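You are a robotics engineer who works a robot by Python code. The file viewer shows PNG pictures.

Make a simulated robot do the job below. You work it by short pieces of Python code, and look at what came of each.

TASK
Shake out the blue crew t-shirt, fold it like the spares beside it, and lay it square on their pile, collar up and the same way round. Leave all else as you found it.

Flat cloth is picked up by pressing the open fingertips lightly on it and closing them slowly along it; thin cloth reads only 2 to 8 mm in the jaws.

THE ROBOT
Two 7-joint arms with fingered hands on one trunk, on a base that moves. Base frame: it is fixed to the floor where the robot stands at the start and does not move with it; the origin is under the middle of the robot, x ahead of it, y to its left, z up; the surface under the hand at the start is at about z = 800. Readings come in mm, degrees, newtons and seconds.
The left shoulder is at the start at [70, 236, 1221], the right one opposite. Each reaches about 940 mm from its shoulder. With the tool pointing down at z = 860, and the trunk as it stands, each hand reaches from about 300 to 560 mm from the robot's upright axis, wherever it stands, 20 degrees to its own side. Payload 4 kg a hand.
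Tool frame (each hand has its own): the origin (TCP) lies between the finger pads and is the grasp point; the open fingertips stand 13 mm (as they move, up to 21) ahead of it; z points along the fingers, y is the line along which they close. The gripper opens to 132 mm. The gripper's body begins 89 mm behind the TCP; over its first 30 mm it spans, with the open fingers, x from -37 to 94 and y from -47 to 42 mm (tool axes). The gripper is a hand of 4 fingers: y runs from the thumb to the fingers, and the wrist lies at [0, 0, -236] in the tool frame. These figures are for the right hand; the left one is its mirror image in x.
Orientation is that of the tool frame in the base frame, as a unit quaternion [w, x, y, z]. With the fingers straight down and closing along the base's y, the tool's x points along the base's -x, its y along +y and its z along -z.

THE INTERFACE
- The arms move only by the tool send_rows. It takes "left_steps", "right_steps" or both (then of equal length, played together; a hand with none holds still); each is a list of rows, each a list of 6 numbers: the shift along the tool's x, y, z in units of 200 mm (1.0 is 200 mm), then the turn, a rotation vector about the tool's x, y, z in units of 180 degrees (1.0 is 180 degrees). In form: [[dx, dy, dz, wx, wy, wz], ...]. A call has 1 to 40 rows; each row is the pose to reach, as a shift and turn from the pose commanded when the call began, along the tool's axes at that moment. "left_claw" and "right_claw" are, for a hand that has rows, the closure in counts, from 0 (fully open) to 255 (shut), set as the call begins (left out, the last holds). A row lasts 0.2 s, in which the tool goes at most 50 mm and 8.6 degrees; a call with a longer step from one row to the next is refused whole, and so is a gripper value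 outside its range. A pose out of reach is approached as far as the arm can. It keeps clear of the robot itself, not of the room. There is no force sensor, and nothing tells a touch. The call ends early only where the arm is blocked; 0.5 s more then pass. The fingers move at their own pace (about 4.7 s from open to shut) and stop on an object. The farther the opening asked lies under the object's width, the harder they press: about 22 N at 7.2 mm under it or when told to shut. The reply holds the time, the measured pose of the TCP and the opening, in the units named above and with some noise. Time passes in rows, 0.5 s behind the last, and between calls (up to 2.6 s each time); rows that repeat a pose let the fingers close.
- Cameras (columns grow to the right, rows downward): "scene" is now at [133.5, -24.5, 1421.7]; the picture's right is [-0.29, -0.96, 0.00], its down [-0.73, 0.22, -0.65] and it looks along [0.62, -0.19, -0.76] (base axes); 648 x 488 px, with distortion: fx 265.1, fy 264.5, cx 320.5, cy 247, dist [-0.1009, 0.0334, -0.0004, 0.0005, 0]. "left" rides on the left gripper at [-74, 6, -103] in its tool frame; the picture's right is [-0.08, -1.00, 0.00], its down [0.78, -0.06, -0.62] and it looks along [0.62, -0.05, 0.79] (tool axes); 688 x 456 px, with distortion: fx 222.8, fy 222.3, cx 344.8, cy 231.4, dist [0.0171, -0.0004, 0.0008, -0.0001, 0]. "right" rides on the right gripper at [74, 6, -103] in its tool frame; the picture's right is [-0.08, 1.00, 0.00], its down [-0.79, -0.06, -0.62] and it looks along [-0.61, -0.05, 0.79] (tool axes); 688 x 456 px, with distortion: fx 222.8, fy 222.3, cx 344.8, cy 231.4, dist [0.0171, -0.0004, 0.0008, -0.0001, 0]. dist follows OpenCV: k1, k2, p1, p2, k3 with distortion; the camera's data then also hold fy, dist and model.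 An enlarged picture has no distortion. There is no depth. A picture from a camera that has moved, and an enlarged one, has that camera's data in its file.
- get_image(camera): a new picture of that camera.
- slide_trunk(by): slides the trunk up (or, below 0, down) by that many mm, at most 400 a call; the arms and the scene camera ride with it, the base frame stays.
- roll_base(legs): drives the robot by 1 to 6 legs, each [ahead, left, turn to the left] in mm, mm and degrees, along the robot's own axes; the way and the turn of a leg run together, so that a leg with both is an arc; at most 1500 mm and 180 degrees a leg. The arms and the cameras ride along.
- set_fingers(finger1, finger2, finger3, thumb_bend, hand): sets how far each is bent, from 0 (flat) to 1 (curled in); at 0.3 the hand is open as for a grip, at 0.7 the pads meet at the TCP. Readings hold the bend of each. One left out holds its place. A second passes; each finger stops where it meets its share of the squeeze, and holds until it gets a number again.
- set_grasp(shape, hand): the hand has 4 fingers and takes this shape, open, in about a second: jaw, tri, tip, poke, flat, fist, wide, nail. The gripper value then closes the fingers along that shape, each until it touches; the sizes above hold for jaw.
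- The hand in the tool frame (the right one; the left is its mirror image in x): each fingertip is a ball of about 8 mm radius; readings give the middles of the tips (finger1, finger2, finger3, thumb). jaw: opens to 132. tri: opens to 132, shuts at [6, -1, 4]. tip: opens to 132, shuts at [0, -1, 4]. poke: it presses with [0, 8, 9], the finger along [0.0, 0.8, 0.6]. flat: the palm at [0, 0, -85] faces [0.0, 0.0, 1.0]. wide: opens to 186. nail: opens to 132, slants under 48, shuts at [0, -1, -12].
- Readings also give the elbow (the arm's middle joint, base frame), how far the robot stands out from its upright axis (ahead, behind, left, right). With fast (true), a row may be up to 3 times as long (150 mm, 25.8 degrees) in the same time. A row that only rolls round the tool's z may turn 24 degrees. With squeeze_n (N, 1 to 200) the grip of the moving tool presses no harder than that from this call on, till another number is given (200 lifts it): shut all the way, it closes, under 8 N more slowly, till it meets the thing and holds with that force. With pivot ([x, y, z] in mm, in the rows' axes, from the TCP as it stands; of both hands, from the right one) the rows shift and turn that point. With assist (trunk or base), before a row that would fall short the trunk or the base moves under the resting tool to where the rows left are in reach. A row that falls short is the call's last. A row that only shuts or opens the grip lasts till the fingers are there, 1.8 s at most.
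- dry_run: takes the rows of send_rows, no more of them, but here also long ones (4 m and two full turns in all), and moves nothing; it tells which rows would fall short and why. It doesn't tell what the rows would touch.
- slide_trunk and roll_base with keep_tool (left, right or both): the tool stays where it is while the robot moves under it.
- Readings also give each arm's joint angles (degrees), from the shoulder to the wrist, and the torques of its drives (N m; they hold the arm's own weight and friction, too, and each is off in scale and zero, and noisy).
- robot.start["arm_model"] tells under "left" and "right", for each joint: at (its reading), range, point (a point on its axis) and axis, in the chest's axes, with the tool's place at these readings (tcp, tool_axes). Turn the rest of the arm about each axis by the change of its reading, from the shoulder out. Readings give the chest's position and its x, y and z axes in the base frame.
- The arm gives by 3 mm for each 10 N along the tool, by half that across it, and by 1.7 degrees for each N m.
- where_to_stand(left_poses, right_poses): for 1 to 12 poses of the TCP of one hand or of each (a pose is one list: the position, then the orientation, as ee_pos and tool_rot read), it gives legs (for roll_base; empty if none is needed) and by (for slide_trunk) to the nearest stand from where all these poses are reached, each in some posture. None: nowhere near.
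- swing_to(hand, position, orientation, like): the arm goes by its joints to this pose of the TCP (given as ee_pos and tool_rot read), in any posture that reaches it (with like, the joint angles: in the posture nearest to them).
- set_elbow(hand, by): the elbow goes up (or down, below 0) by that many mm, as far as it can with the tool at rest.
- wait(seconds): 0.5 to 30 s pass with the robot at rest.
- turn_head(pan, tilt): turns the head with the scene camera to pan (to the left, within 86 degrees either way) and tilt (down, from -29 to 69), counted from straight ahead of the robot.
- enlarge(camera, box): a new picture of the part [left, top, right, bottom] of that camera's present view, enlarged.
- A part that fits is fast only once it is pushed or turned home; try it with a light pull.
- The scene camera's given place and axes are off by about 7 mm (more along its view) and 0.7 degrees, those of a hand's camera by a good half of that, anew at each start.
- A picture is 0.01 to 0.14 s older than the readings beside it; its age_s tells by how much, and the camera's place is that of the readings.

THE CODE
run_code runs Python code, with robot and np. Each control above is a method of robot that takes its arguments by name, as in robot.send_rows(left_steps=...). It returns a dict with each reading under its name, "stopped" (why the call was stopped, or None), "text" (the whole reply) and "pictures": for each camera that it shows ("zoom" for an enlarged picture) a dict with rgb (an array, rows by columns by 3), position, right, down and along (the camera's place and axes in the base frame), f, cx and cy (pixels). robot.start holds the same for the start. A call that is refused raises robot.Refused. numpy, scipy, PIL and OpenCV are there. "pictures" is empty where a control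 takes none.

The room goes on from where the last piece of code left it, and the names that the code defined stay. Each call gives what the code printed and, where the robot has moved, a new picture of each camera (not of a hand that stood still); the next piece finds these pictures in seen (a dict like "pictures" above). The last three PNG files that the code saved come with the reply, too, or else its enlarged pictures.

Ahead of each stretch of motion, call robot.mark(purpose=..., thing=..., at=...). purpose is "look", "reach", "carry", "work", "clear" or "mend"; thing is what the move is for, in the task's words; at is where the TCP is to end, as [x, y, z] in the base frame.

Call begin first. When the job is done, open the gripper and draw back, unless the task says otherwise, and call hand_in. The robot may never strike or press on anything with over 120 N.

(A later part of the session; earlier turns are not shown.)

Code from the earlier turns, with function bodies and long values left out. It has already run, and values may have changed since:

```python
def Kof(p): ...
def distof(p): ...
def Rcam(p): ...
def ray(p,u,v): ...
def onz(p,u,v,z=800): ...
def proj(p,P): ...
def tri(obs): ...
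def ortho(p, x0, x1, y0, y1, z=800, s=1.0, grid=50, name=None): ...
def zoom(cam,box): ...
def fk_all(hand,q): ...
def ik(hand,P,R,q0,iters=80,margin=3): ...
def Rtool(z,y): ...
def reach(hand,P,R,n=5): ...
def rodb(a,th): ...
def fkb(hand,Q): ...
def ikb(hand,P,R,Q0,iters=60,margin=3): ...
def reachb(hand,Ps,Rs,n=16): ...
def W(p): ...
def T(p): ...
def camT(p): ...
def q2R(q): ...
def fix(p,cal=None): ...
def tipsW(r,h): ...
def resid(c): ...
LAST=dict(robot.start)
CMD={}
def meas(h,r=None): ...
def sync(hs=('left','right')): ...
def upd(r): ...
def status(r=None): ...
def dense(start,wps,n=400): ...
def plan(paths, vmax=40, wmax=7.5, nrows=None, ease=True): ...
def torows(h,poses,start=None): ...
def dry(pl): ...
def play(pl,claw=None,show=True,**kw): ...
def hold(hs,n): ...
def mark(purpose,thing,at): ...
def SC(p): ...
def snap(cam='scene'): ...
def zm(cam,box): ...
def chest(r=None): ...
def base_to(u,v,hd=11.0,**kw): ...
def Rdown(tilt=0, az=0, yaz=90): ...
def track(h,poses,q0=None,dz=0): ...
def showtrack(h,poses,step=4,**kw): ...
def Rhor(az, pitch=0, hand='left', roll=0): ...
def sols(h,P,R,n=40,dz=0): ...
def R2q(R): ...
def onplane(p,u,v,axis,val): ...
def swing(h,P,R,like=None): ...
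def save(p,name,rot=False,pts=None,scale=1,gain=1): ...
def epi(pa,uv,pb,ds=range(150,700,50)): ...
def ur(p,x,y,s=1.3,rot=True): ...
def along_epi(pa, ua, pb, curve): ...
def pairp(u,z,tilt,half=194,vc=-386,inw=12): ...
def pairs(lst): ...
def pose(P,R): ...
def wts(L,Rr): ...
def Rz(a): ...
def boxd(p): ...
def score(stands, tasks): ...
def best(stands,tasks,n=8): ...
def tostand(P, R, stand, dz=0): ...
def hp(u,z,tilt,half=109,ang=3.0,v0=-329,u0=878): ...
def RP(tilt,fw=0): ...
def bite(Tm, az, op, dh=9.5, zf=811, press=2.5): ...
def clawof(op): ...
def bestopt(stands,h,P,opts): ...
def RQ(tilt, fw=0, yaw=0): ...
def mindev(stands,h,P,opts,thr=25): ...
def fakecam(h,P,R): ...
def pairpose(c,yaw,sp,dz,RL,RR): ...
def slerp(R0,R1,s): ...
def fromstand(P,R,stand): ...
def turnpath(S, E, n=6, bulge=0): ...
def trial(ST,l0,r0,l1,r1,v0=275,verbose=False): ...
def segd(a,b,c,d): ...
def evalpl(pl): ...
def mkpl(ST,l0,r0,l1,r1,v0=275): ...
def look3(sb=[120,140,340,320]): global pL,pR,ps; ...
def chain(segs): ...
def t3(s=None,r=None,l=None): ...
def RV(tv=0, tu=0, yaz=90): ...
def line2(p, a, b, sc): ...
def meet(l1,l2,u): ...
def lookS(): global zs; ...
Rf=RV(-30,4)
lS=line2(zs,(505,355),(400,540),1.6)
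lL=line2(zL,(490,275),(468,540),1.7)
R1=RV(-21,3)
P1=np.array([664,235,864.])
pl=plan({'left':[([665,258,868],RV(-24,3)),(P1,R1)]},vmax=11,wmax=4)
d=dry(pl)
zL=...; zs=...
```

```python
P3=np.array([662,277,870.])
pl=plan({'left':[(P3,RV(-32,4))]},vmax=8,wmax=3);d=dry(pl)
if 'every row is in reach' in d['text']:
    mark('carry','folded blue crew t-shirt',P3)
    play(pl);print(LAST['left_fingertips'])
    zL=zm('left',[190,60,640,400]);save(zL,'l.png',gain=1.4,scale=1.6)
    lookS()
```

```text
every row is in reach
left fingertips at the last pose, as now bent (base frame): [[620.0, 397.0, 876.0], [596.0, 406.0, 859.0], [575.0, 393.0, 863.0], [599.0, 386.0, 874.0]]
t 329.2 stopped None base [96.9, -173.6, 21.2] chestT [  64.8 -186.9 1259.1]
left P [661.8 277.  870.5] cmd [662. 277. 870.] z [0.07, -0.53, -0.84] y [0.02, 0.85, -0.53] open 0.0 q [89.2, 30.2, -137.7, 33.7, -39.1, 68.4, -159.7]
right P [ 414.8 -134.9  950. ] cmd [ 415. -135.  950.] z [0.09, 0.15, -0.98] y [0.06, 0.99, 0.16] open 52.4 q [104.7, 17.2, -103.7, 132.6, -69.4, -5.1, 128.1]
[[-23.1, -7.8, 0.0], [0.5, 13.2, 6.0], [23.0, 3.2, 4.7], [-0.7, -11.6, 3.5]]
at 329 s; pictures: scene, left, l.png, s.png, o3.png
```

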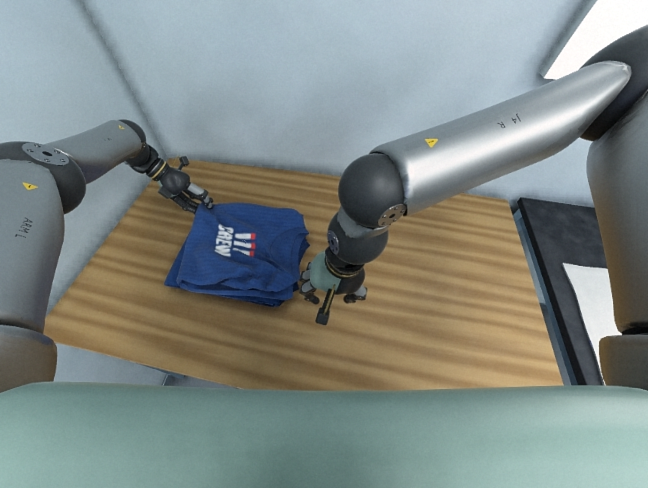

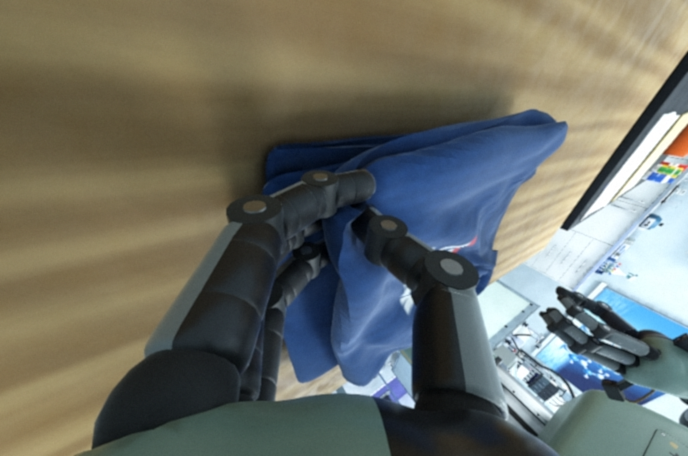

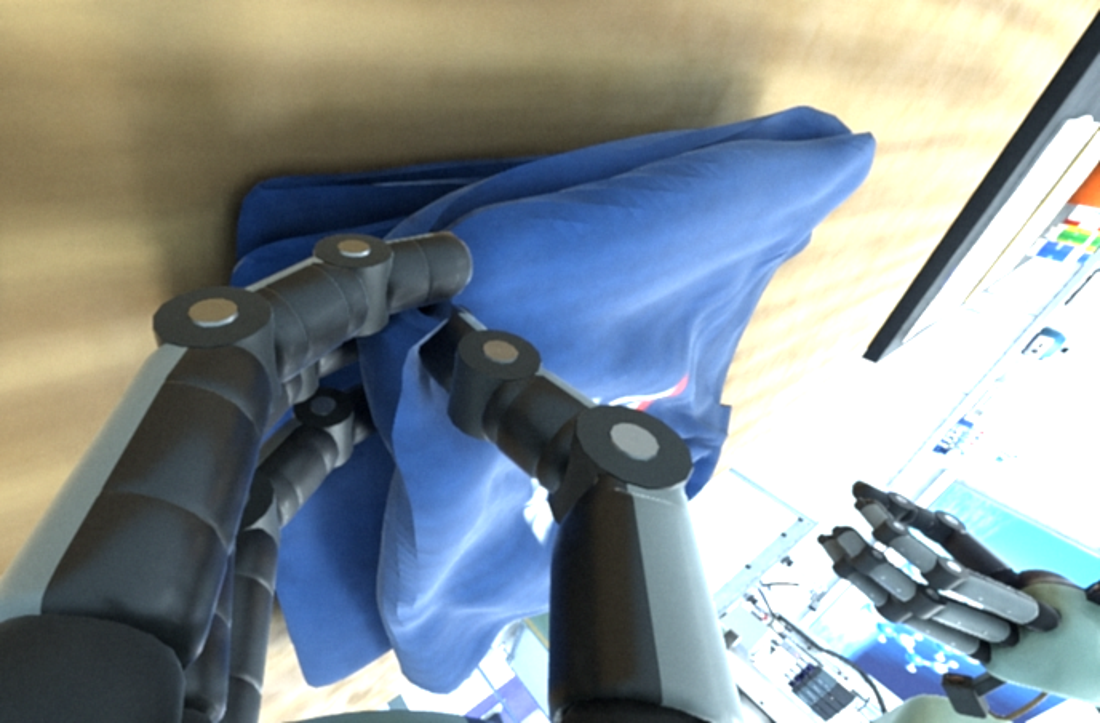

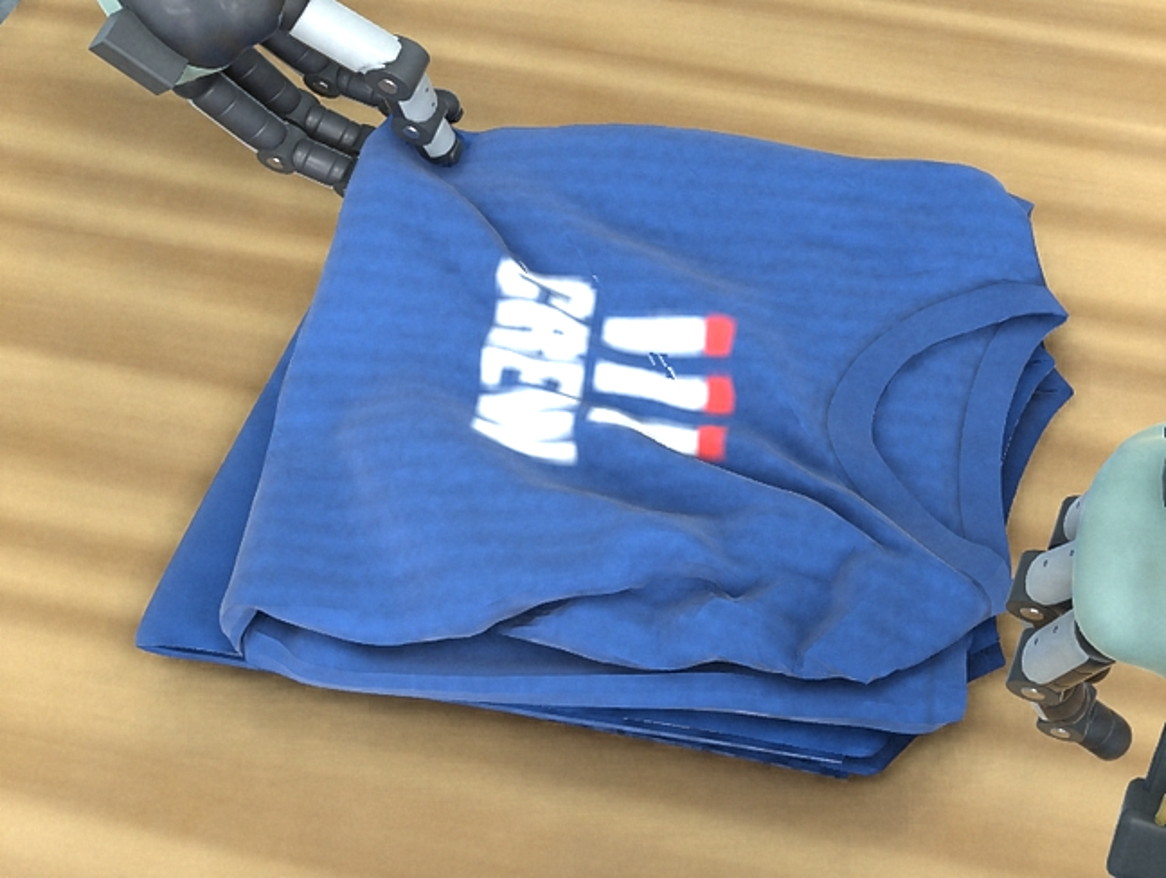

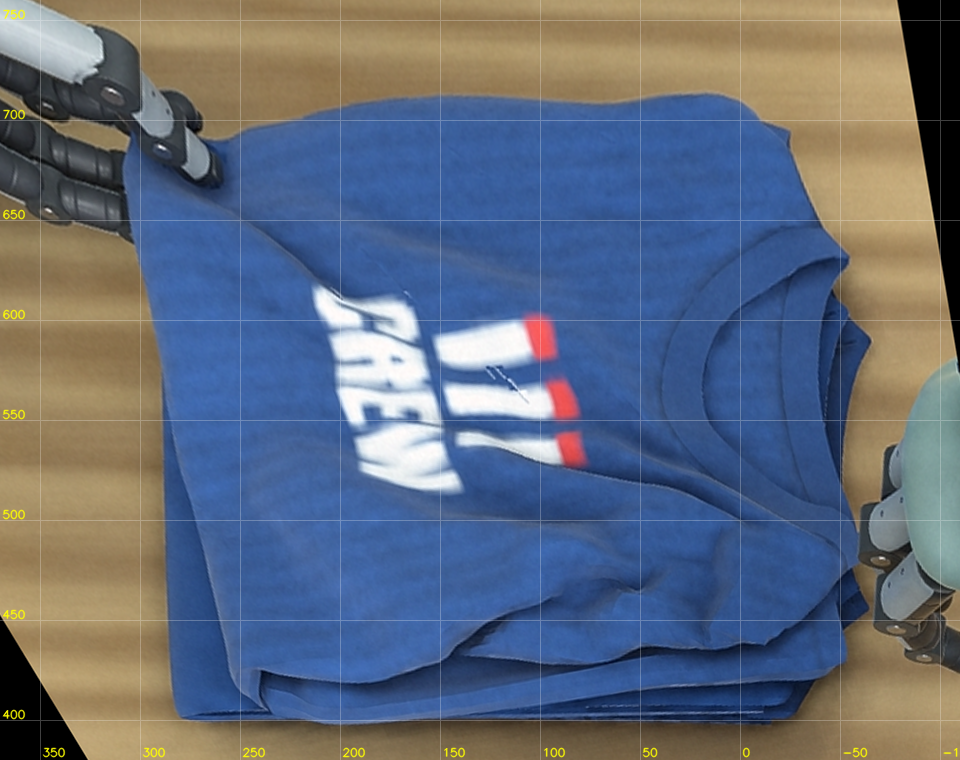

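```python
mark('clear','folded blue crew t-shirt',CMD['left'][0])
r=upd(robot.set_fingers(hand='left',finger1=0.64,finger2=0.56,finger3=0.62,thumb_bend=0.42))
print(LAST['left_fingertips'])
zL=zm('left',[190,60,640,400]);save(zL,'l.png',gain=1.4,scale=1.6)
lookS();status();print(LAST['left_fingertips'])
```

```text
[[-22.4, 17.2, 5.1], [0.3, 29.3, 4.2], [24.2, 21.5, 5.0], [-0.2, -53.7, 5.3]]
t 330.5 stopped None base [96.9, -173.5, 21.2] chestT [  64.9 -186.8 1259.1]
left P [661.9 277.1 870.6] cmd [662. 277. 870.] z [0.07, -0.53, -0.84] y [0.02, 0.85, -0.53] open 58.7 q [89.2, 30.2, -137.6, 33.8, -39.1, 68.3, -159.6]
right P [ 414.8 -134.9  950. ] cmd [ 415. -135.  950.] z [0.09, 0.15, -0.99] y [0.06, 0.99, 0.16] open 52.4 q [104.7, 17.2, -103.7, 132.6, -69.4, -5.1, 128.1]
[[-22.4, 17.2, 5.1], [0.3, 29.3, 4.2], [24.2, 21.5, 5.0], [-0.2, -53.7, 5.3]]
at 331 s; pictures: scene, left, l.png, s.png, o3.png
```

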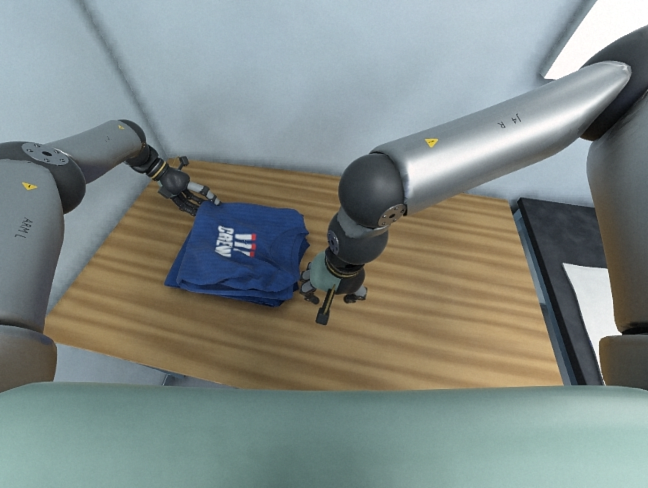

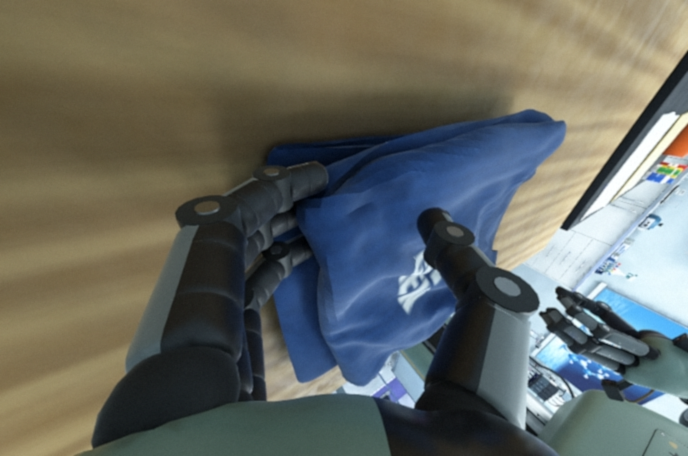

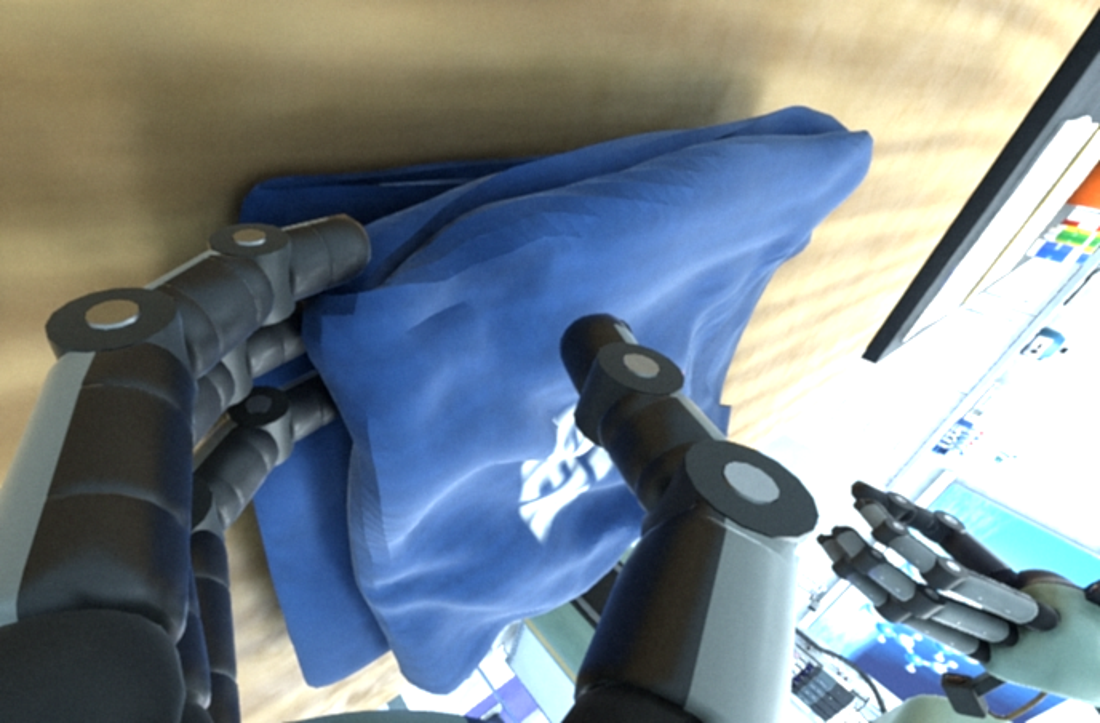

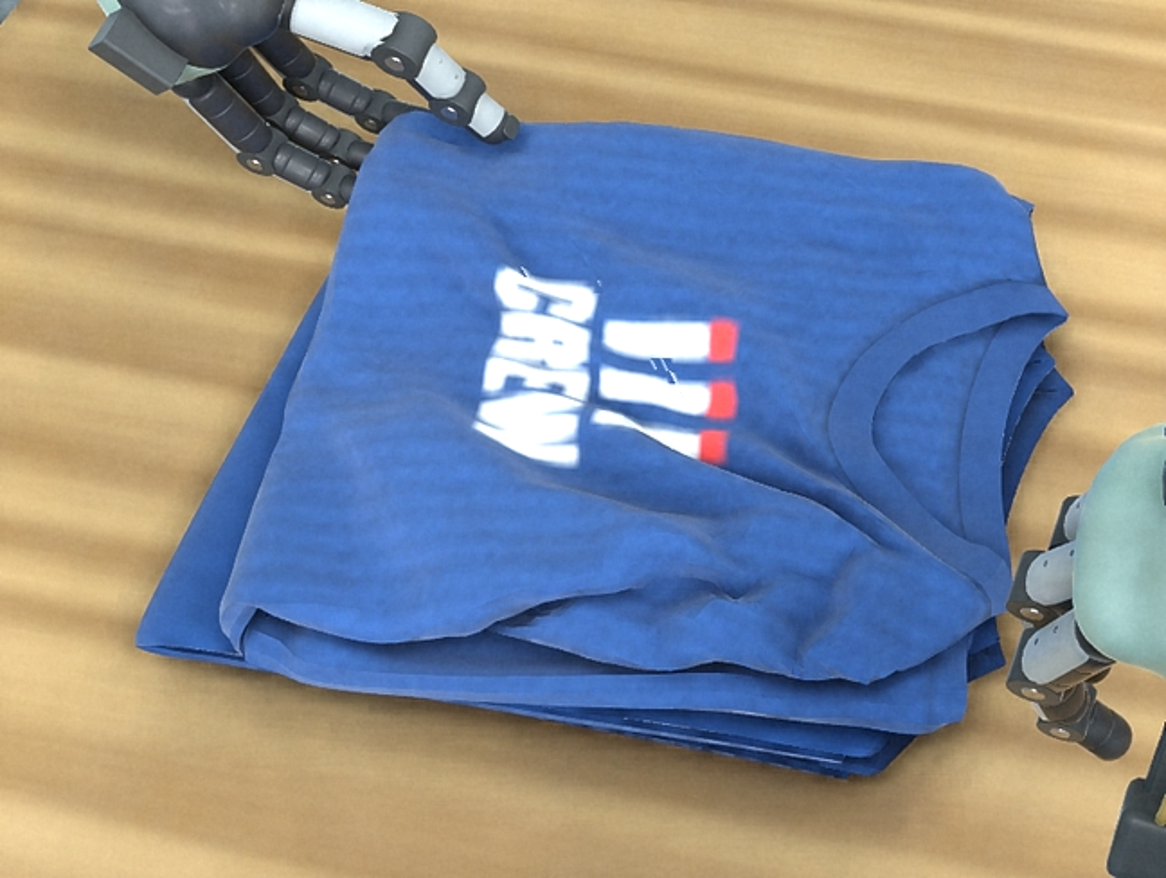

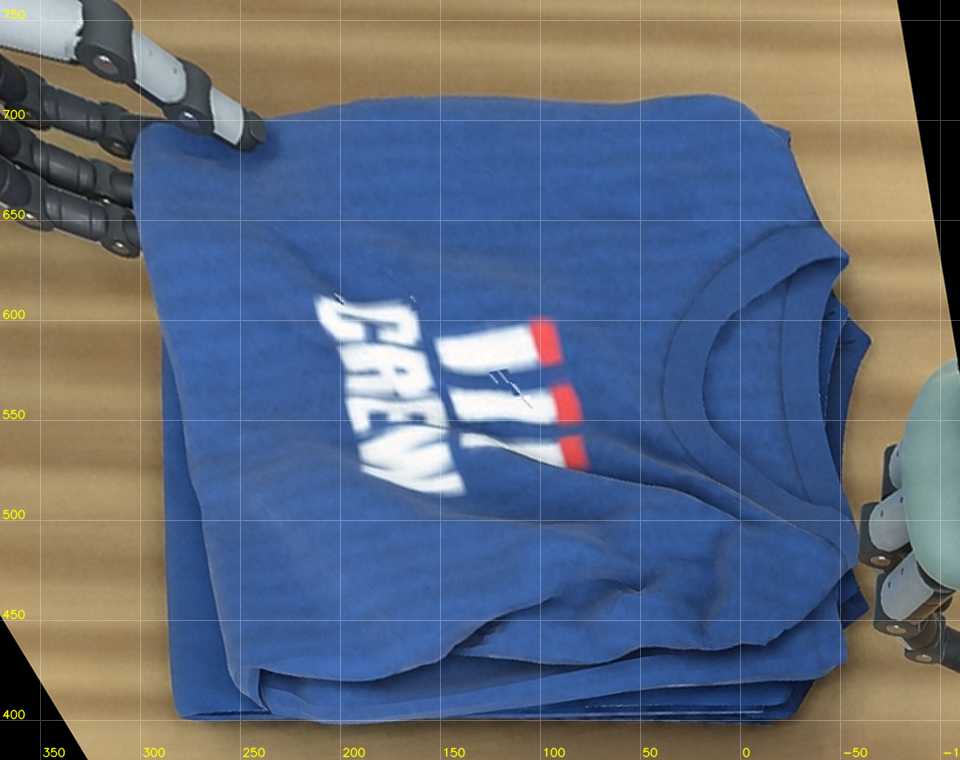

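```python
def RY(tilt,yaz): return Rdown(tilt,yaz+180,yaz)
Rn=RY(26,104)
wp=[([660,308,868],RV(-24,6)),([610,312,890],RV(-24,4)),([480,290,897],RY(26,100)),([436,268,892],Rn)]
pl=chain([([dict(left=wp[0],right=CMD['right'])],dict(vmax=12)),([dict(left=w,right=CMD['right']) for w in wp[1:]],dict(vmax=36))]);pl={'left':pl['left']}
d=dry(pl);showtrack('left',pl['left'],3)
if 'every row is in reach' in d['text']:
    mark('reach','near fold corner of the folded t-shirt',wp[-1][0])
    play({'left':pl['left'][:4]},show=False);play({'left':pl['left'][4:]},claw={'left':clawof(46)});print(LAST['left_fingertips'],[T(x).round() for x in tipsW(LAST,'left')])
    zL=zm('left',[190,60,560,360]);save(zL,'l.png',gain=1.4,scale=1.7)
    lookS()
```

```text
every row is in reach
left fingertips at the last pose, as now bent (base frame): [[392.0, 367.0, 881.0], [366.0, 369.0, 874.0], [349.0, 351.0, 879.0], [398.0, 300.0, 913.0]]
0 [661.8 280.4 869.8] [  88.8   29.4 -138.3   32.5  -38.7   68.3 -159.2] err 0.2 0.0 elbow [ 370.1  261.7 1228.3]
3 [660.2 304.6 868.2] [  91.6   31.7 -138.2   37.4  -41.4   59.9 -161.5] err 0.1 0.0 elbow [ 363.   272.7 1243.4]
6 [625.7 311.6 886. ] [  98.1   39.  -136.6   50.8  -46.9   52.7 -164.1] err 0.0 0.0 elbow [ 333.7  305.5 1275.6]
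9 [531.3 302.7 895.9] [ 106.7   57.9 -132.6   78.   -53.3   37.7 -159.2] err 0.0 0.0 elbow [ 238.7  370.1 1296.5]
12 [446.1 274.1 893.7] [ 112.3   74.8 -132.    99.7  -56.6   25.3 -150.8] err 0.0 0.0 elbow [ 143.1  401.1 1282. ]
13 [436. 268. 892.] [ 112.8   77.  -132.   102.5  -56.8   23.4 -149.5] err 0.0 0.0 elbow [ 131.   403.  1278.1]
max err 0.16805720157496326 0.04524171600750072
t 334.7 stopped None base [96.9, -173.6, 21.2] chestT [  63.6 -186.4 1259.3]
left P [436.  268.1 892.7] cmd [436. 268. 892.] z [0.11, -0.42, -0.9] y [-0.22, 0.87, -0.44] open 46.9 q [104.8, 78.8, -121.6, 102.8, -60.1, 21.8, -150.5]
right P [ 414.7 -134.8  950. ] cmd [ 415. -135.  950.] z [0.09, 0.15, -0.98] y [0.06, 0.99, 0.16] open 52.4 q [104.6, 17.4, -103.8, 132.4, -69.3, -5.1, 127.8]
[[-22.9, 29.5, 5.1], [-0.1, 31.0, 4.5], [22.8, 30.9, 4.4], [-0.5, -33.6, 3.8]] [array([452., 297., 875.]), array([430., 293., 875.]), array([408., 288., 875.]), array([444., 237., 904.])]
at 335 s; pictures: scene, left, l.png, s.png, o3.png
```

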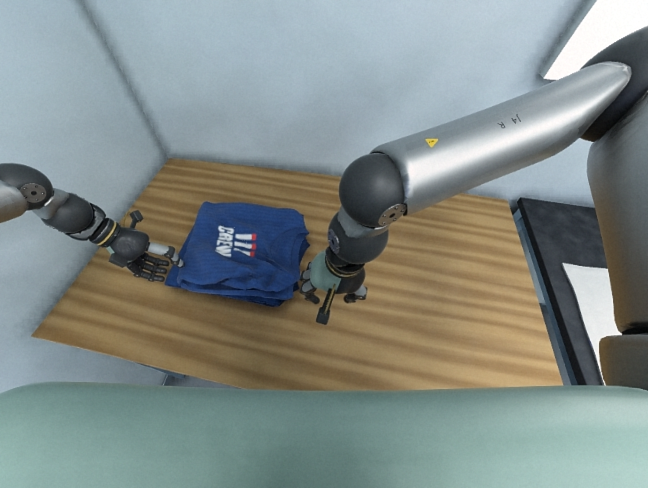

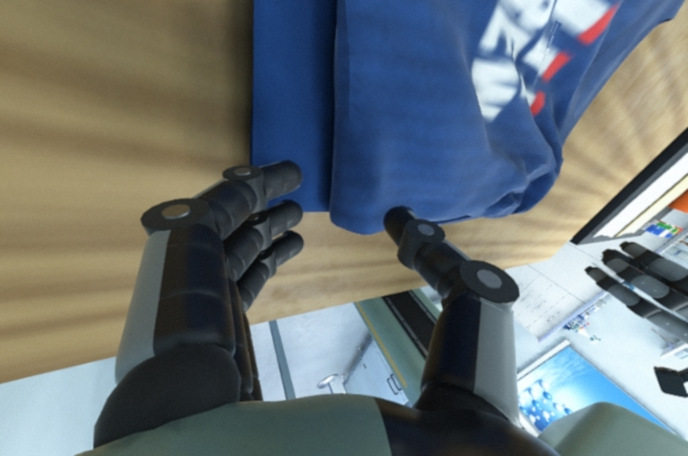

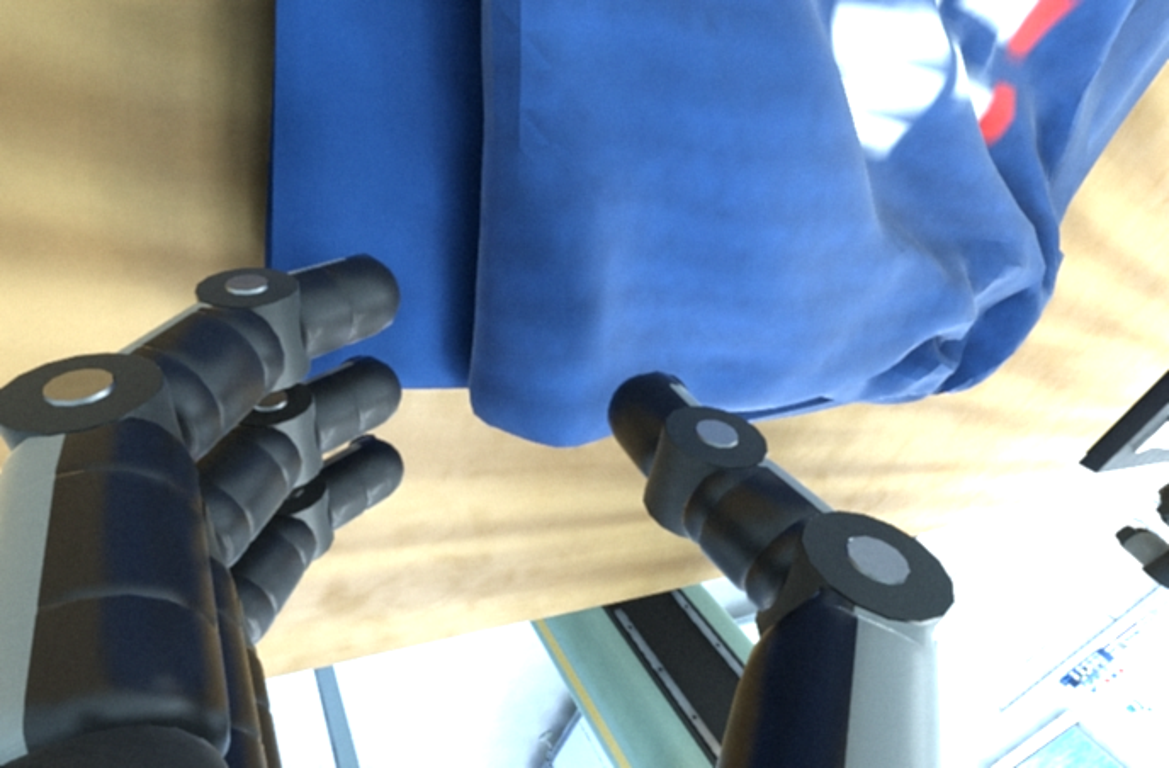

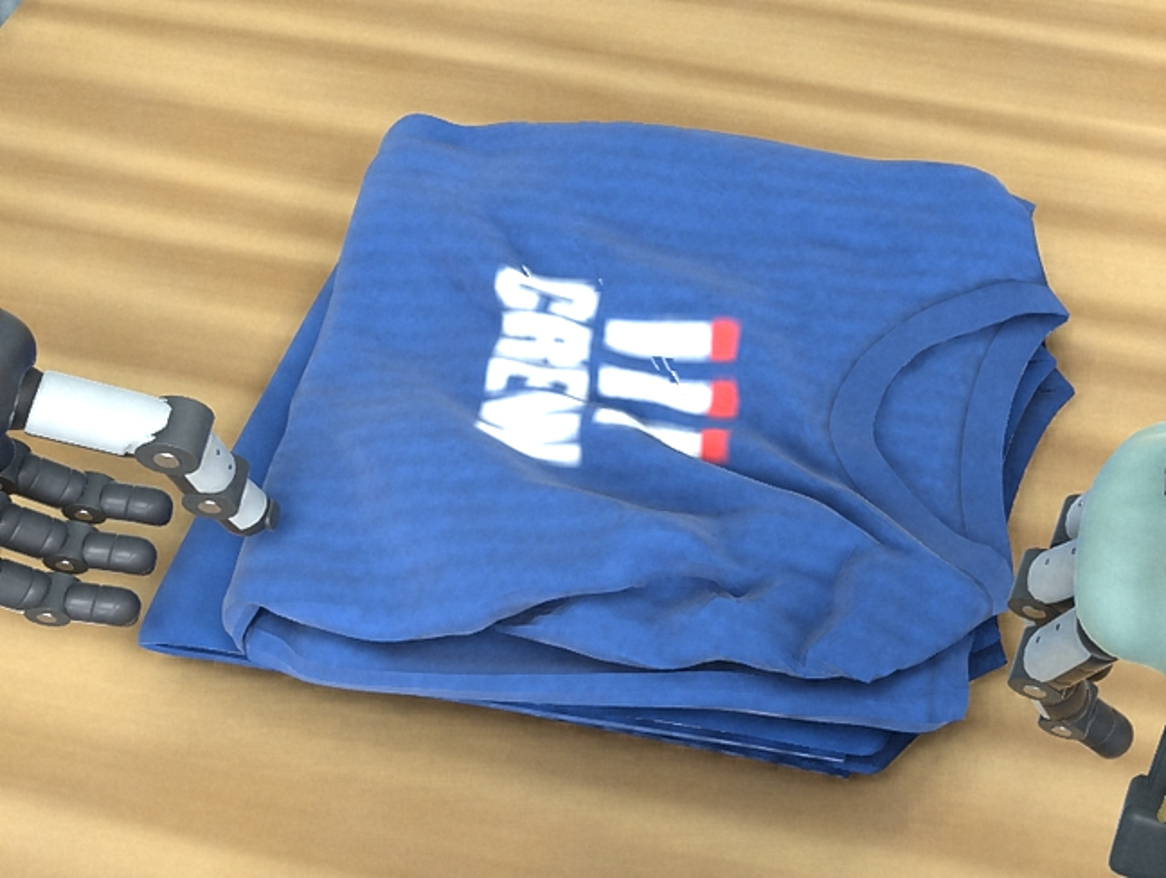

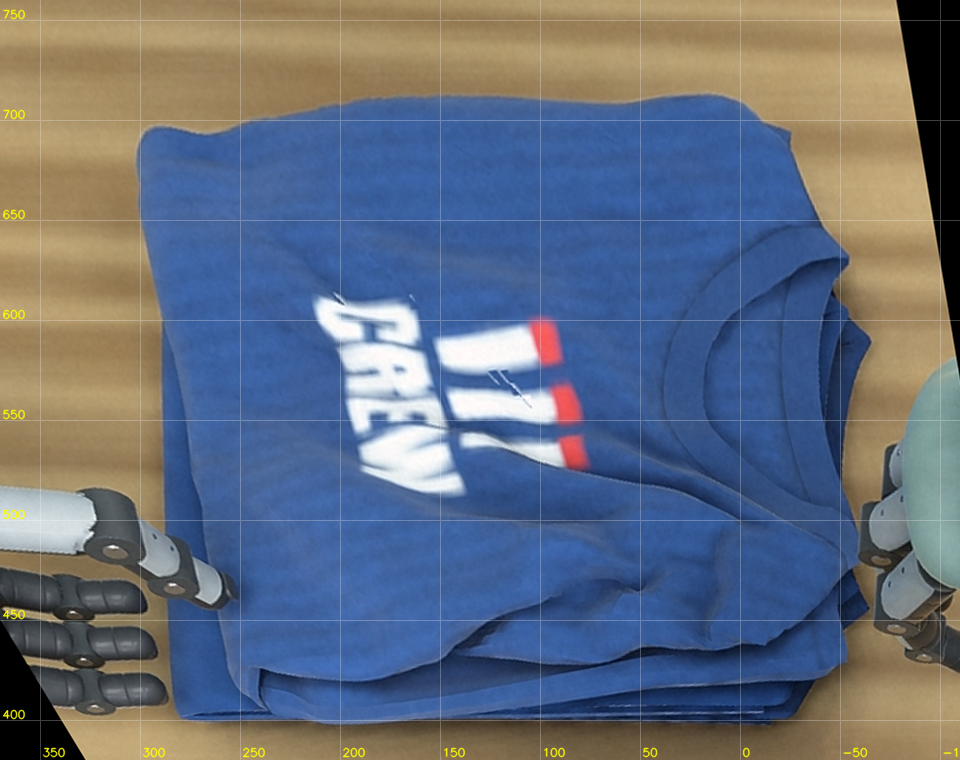

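```python
print('corner top',tri([(zs,232/1.8,603/1.8),(zL,560/1.7,445/1.7)]),'low',tri([(zs,238/1.8,650/1.8),(zL,474/1.7,408/1.7)]))
lS=line2(zs,(222,610),(288,430),1.8);lL=line2(zL,(470,385),(483,120),1.7)
print('fold',[meet(lS,lL,u).round() for u in (415,440,480)])
print('spare near edge',[onz(zL,a/1.7,b/1.7,833).round() for a,b in [(410,388),(465,388)]],'spare fold',onz(zL,268/1.7,200/1.7,828).round(),zL['position'])
for z in (840,850,860,870): print(z,onz(zL,474/1.7,330/1.7,z).round())
```

```text
corner top (array([415.1, 235.4, 876. ]), array([0.5, 0.5])) low (array([407.7, 246. , 843.3]), array([1.7, 1.7]))
fold [array([415., 254., 850.]), array([440., 259., 848.]), array([480., 268., 845.])]
spare near edge [array([407., 266., 833.]), array([408., 246., 833.])] spare fold [456. 312. 828.] [495.4 336.4 983.7]
840 [432. 253. 840.]
850 [437. 259. 850.]
860 [441. 265. 860.]
870 [445. 271. 870.]
at 335 s; pictures: none, as the robot has not moved
```

```python
R1=RY(21,100);P1=np.array([439,229,864.])
pl=plan({'left':[([436,250,868],RY(23,101)),(P1,R1)]},vmax=11,wmax=4);d=dry(pl);print(len(pl['left']))
if 'every row is in reach' in d['text']:
    mark('reach','near fold corner of the folded t-shirt',P1)
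    play(pl);print([T(x).round() for x in tipsW(LAST,'left')])
    dz=meas('left')[0][2]-P1[2];print(dz)
    if dz<1.8:
        mark('work','near fold corner of the folded t-shirt',P1)
        r=upd(robot.set_fingers(hand='left',finger1=0.68,finger2=0.9,finger3=0.68,thumb_bend=0.9));print(LAST['left_fingertips'])
    zs=zm('scene',[140,225,240,305]);save(zs,'s.png',gain=1.25,scale=1.4)
    zL=zm('left',[190,60,560,360]);save(zL,'l.png',gain=1.4,scale=1.7)
```

```text
every row is in reach
left fingertips at the last pose, as now bent (base frame): [[399.0, 341.0, 849.0], [378.0, 334.0, 849.0], [356.0, 325.0, 849.0], [399.0, 278.0, 872.0]]
7
t 336.6 stopped None base [96.9, -173.5, 21.2] chestT [  63.6 -186.5 1259.3]
left P [438.6 229.3 864.5] cmd [439. 229. 864.] z [0.06, -0.36, -0.93] y [-0.17, 0.92, -0.36] open 46.6 q [100.8, 73.1, -121.6, 107.0, -57.1, 14.7, -146.2]
right P [ 414.6 -134.8  950. ] cmd [ 415. -135.  950.] z [0.09, 0.15, -0.98] y [0.06, 0.99, 0.16] open 52.4 q [104.6, 17.3, -103.8, 132.4, -69.3, -5.1, 127.8]
[array([457., 259., 849.]), array([434., 256., 849.]), array([411., 252., 849.]), array([445., 197., 873.])]
0.5
[[-23.8, 25.3, 7.8], [0.3, 27.9, 7.5], [22.9, 18.0, 6.6], [-0.1, 10.7, -14.4]]
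at 339 s; pictures: scene, left, s.png, l.png
```

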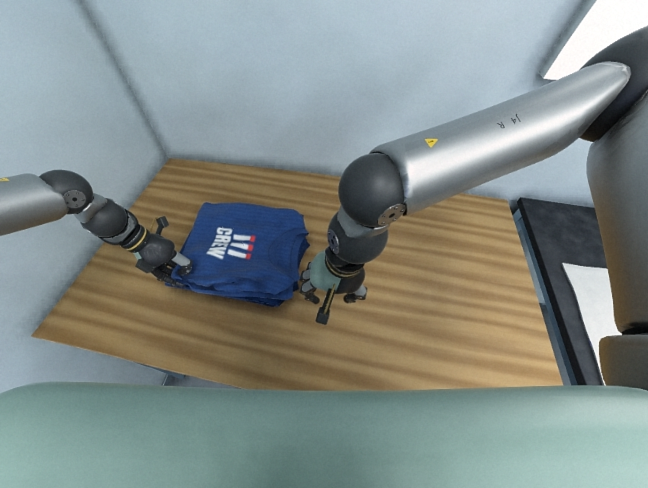

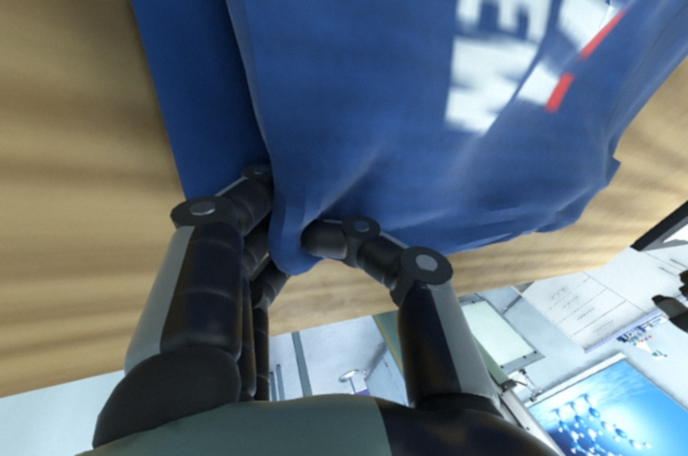

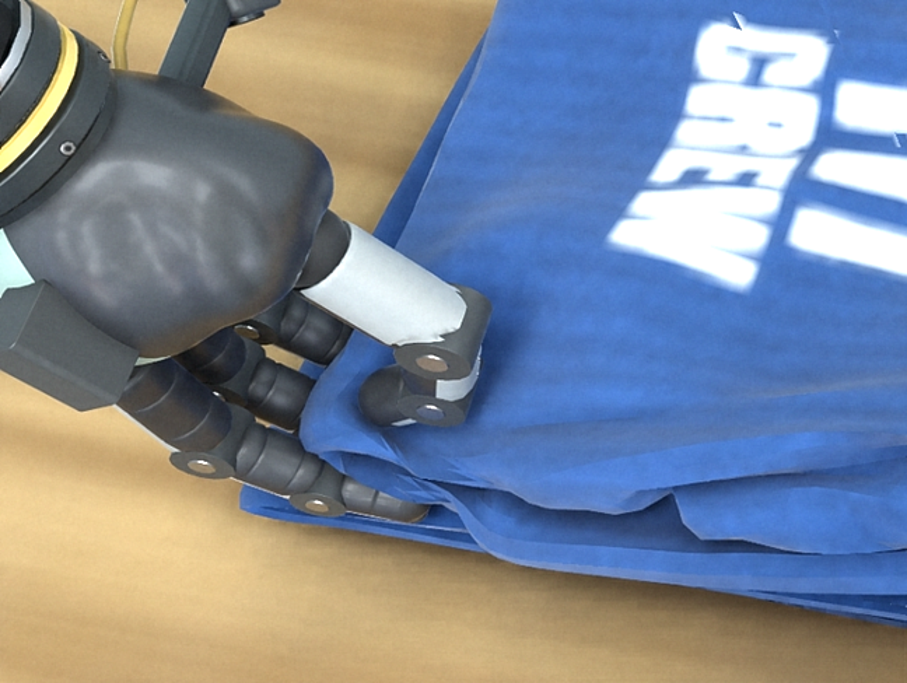

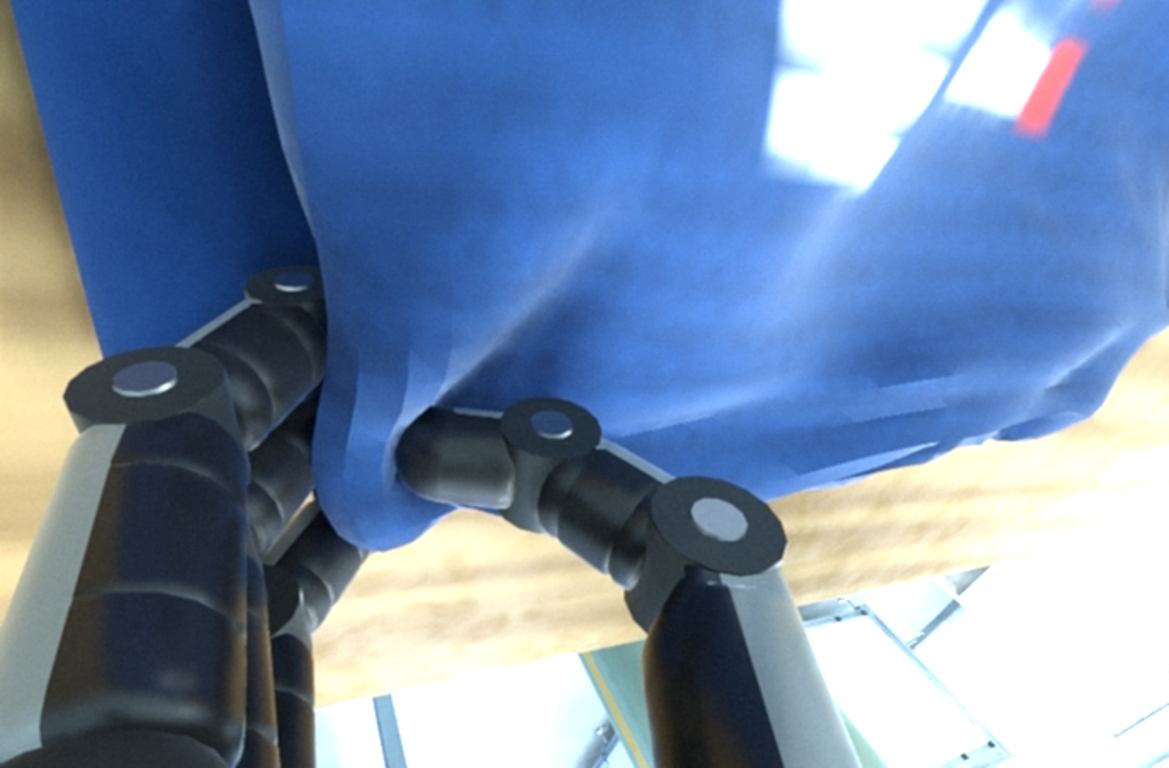

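```python
r=robot.get_image(camera='left');print({k:r[k] for k in r if k.startswith('left_') and k in('left_bend','left_fingertips','left_opening','left_ee_pos')})
print(LAST['left_bend'],LAST['left_opening'],meas('left')[0])
zR=zm('right',[388,30,688,330]);save(zR,'r.png',gain=1.4,scale=1.4)
lookS()
```

```text
{}
[0.59, 0.57, 0.63, 0.87] 19.8 [438.8 228.3 865.5]
at 339 s; pictures: r.png, s.png, o3.png
```

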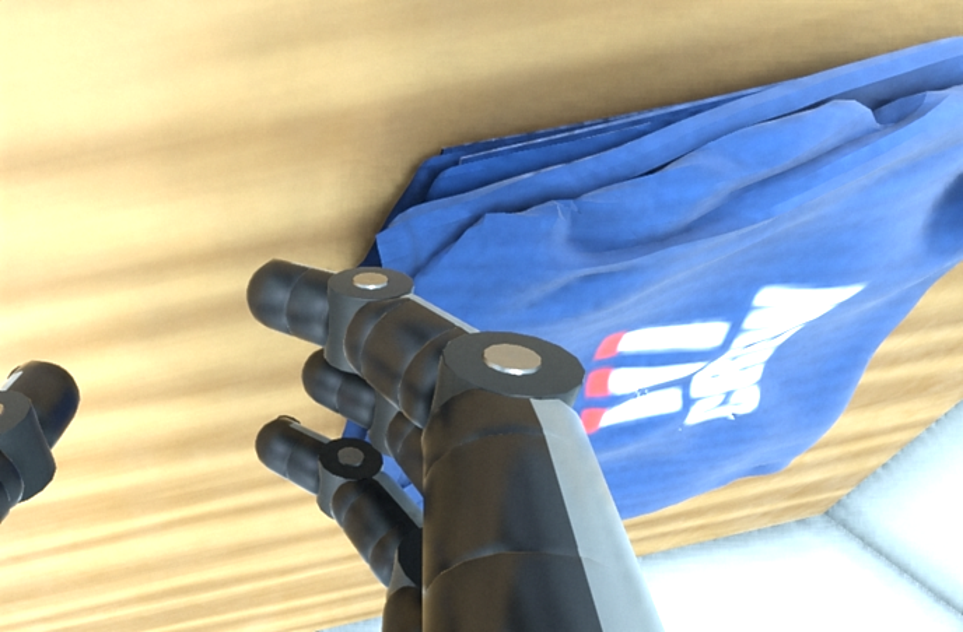

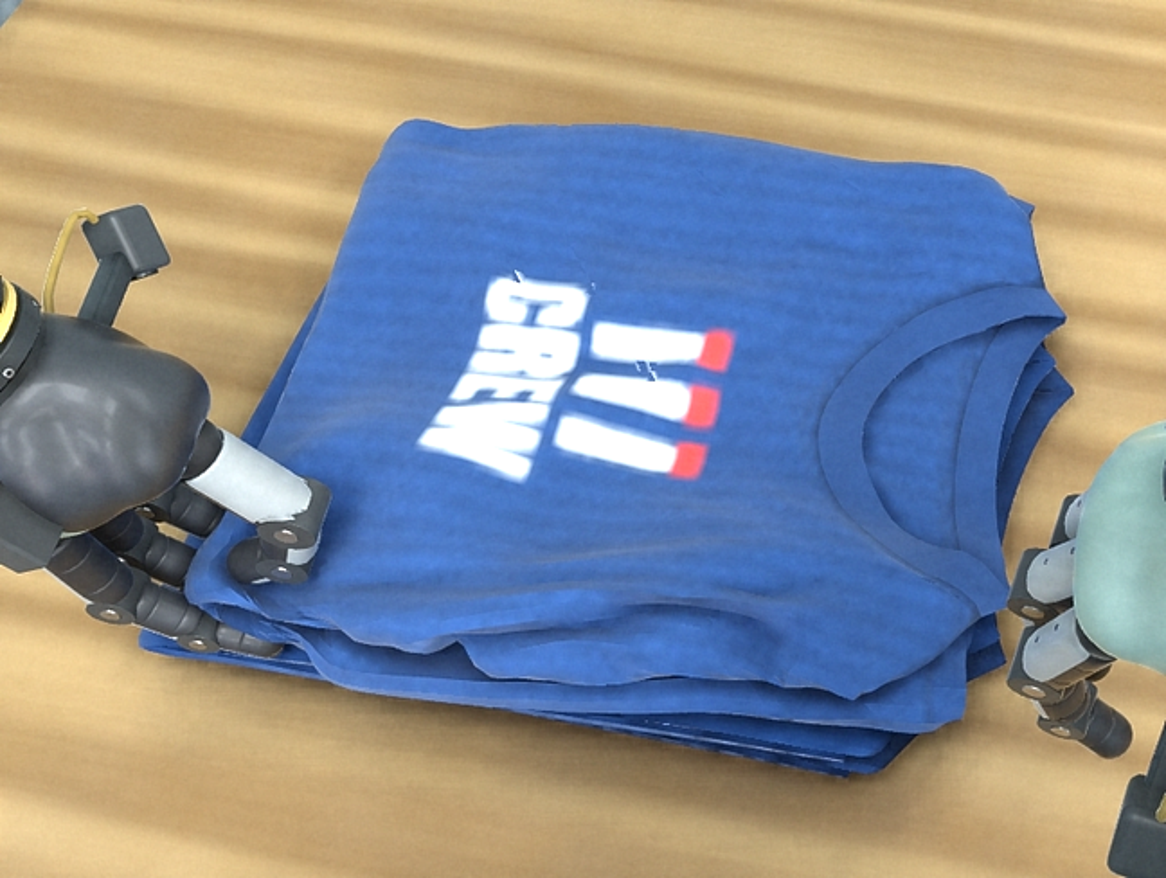

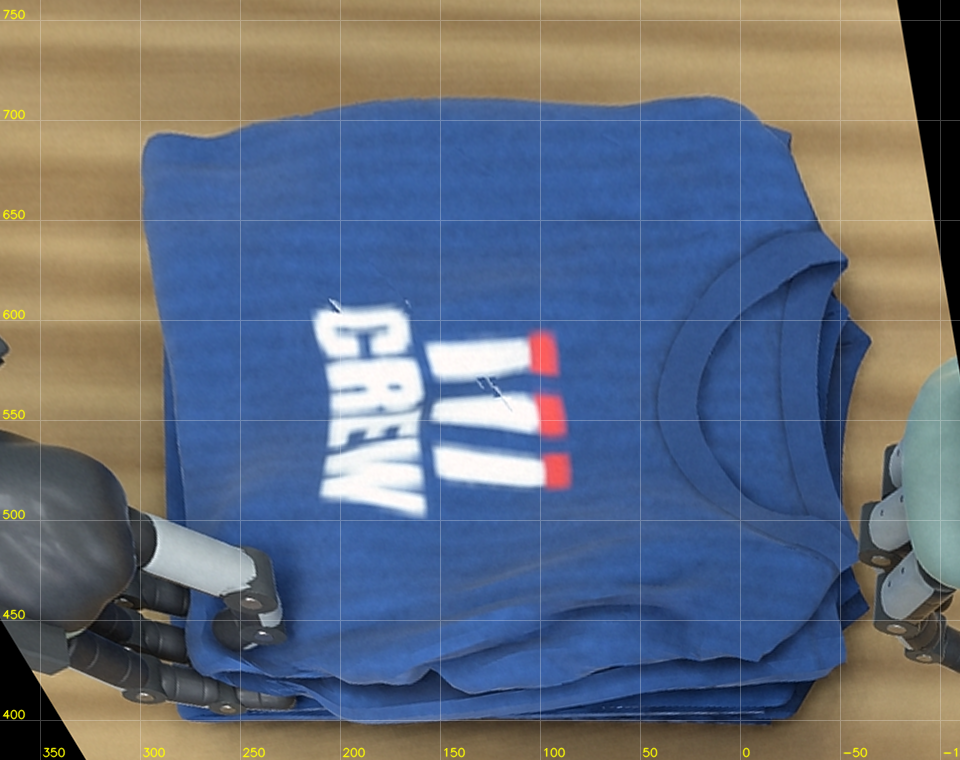

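```python
P3=np.array([439,268,869.])
a=plan({'left':[([439,250,868],RY(24,99))]},nrows=5,ease=False)['left']
keep=dict(CMD);CMD['left']=a[-1];b=plan({'left':[(P3,RY(28,98))]},nrows=4)['left'];CMD.update(keep)
pl={'left':a+b};d=dry(pl)
if 'every row is in reach' in d['text']:
    mark('carry','folded blue crew t-shirt',P3)
    play(pl,claw={'left':251});print(LAST['left_fingertips'])
    zL=zm('left',[190,60,640,400]);save(zL,'l.png',gain=1.4,scale=1.6)
    lookS()
```

```text
every row is in reach
left fingertips at the last pose, as now bent (base frame): [[396.0, 371.0, 851.0], [373.0, 366.0, 849.0], [354.0, 351.0, 855.0], [374.0, 363.0, 877.0]]
t 340.8 stopped None base [96.9, -173.6, 21.2] chestT [  63.9 -186.6 1259.2]
left P [438.2 267.8 869.4] cmd [439. 268. 869.] z [0.06, -0.47, -0.88] y [-0.12, 0.87, -0.47] open 0.0 q [100.0, 74.9, -121.8, 96.9, -57.8, 26.4, -158.5]
right P [ 414.8 -135.   950. ] cmd [ 415. -135.  950.] z [0.09, 0.15, -0.99] y [0.06, 0.99, 0.16] open 52.4 q [104.6, 17.4, -103.8, 132.4, -69.3, -5.1, 127.8]
[[-23.2, 9.6, 5.5], [0.4, 25.3, 7.2], [22.7, 2.7, 2.9], [0.5, 4.1, 0.7]]
at 341 s; pictures: scene, left, l.png, s.png, o3.png
```

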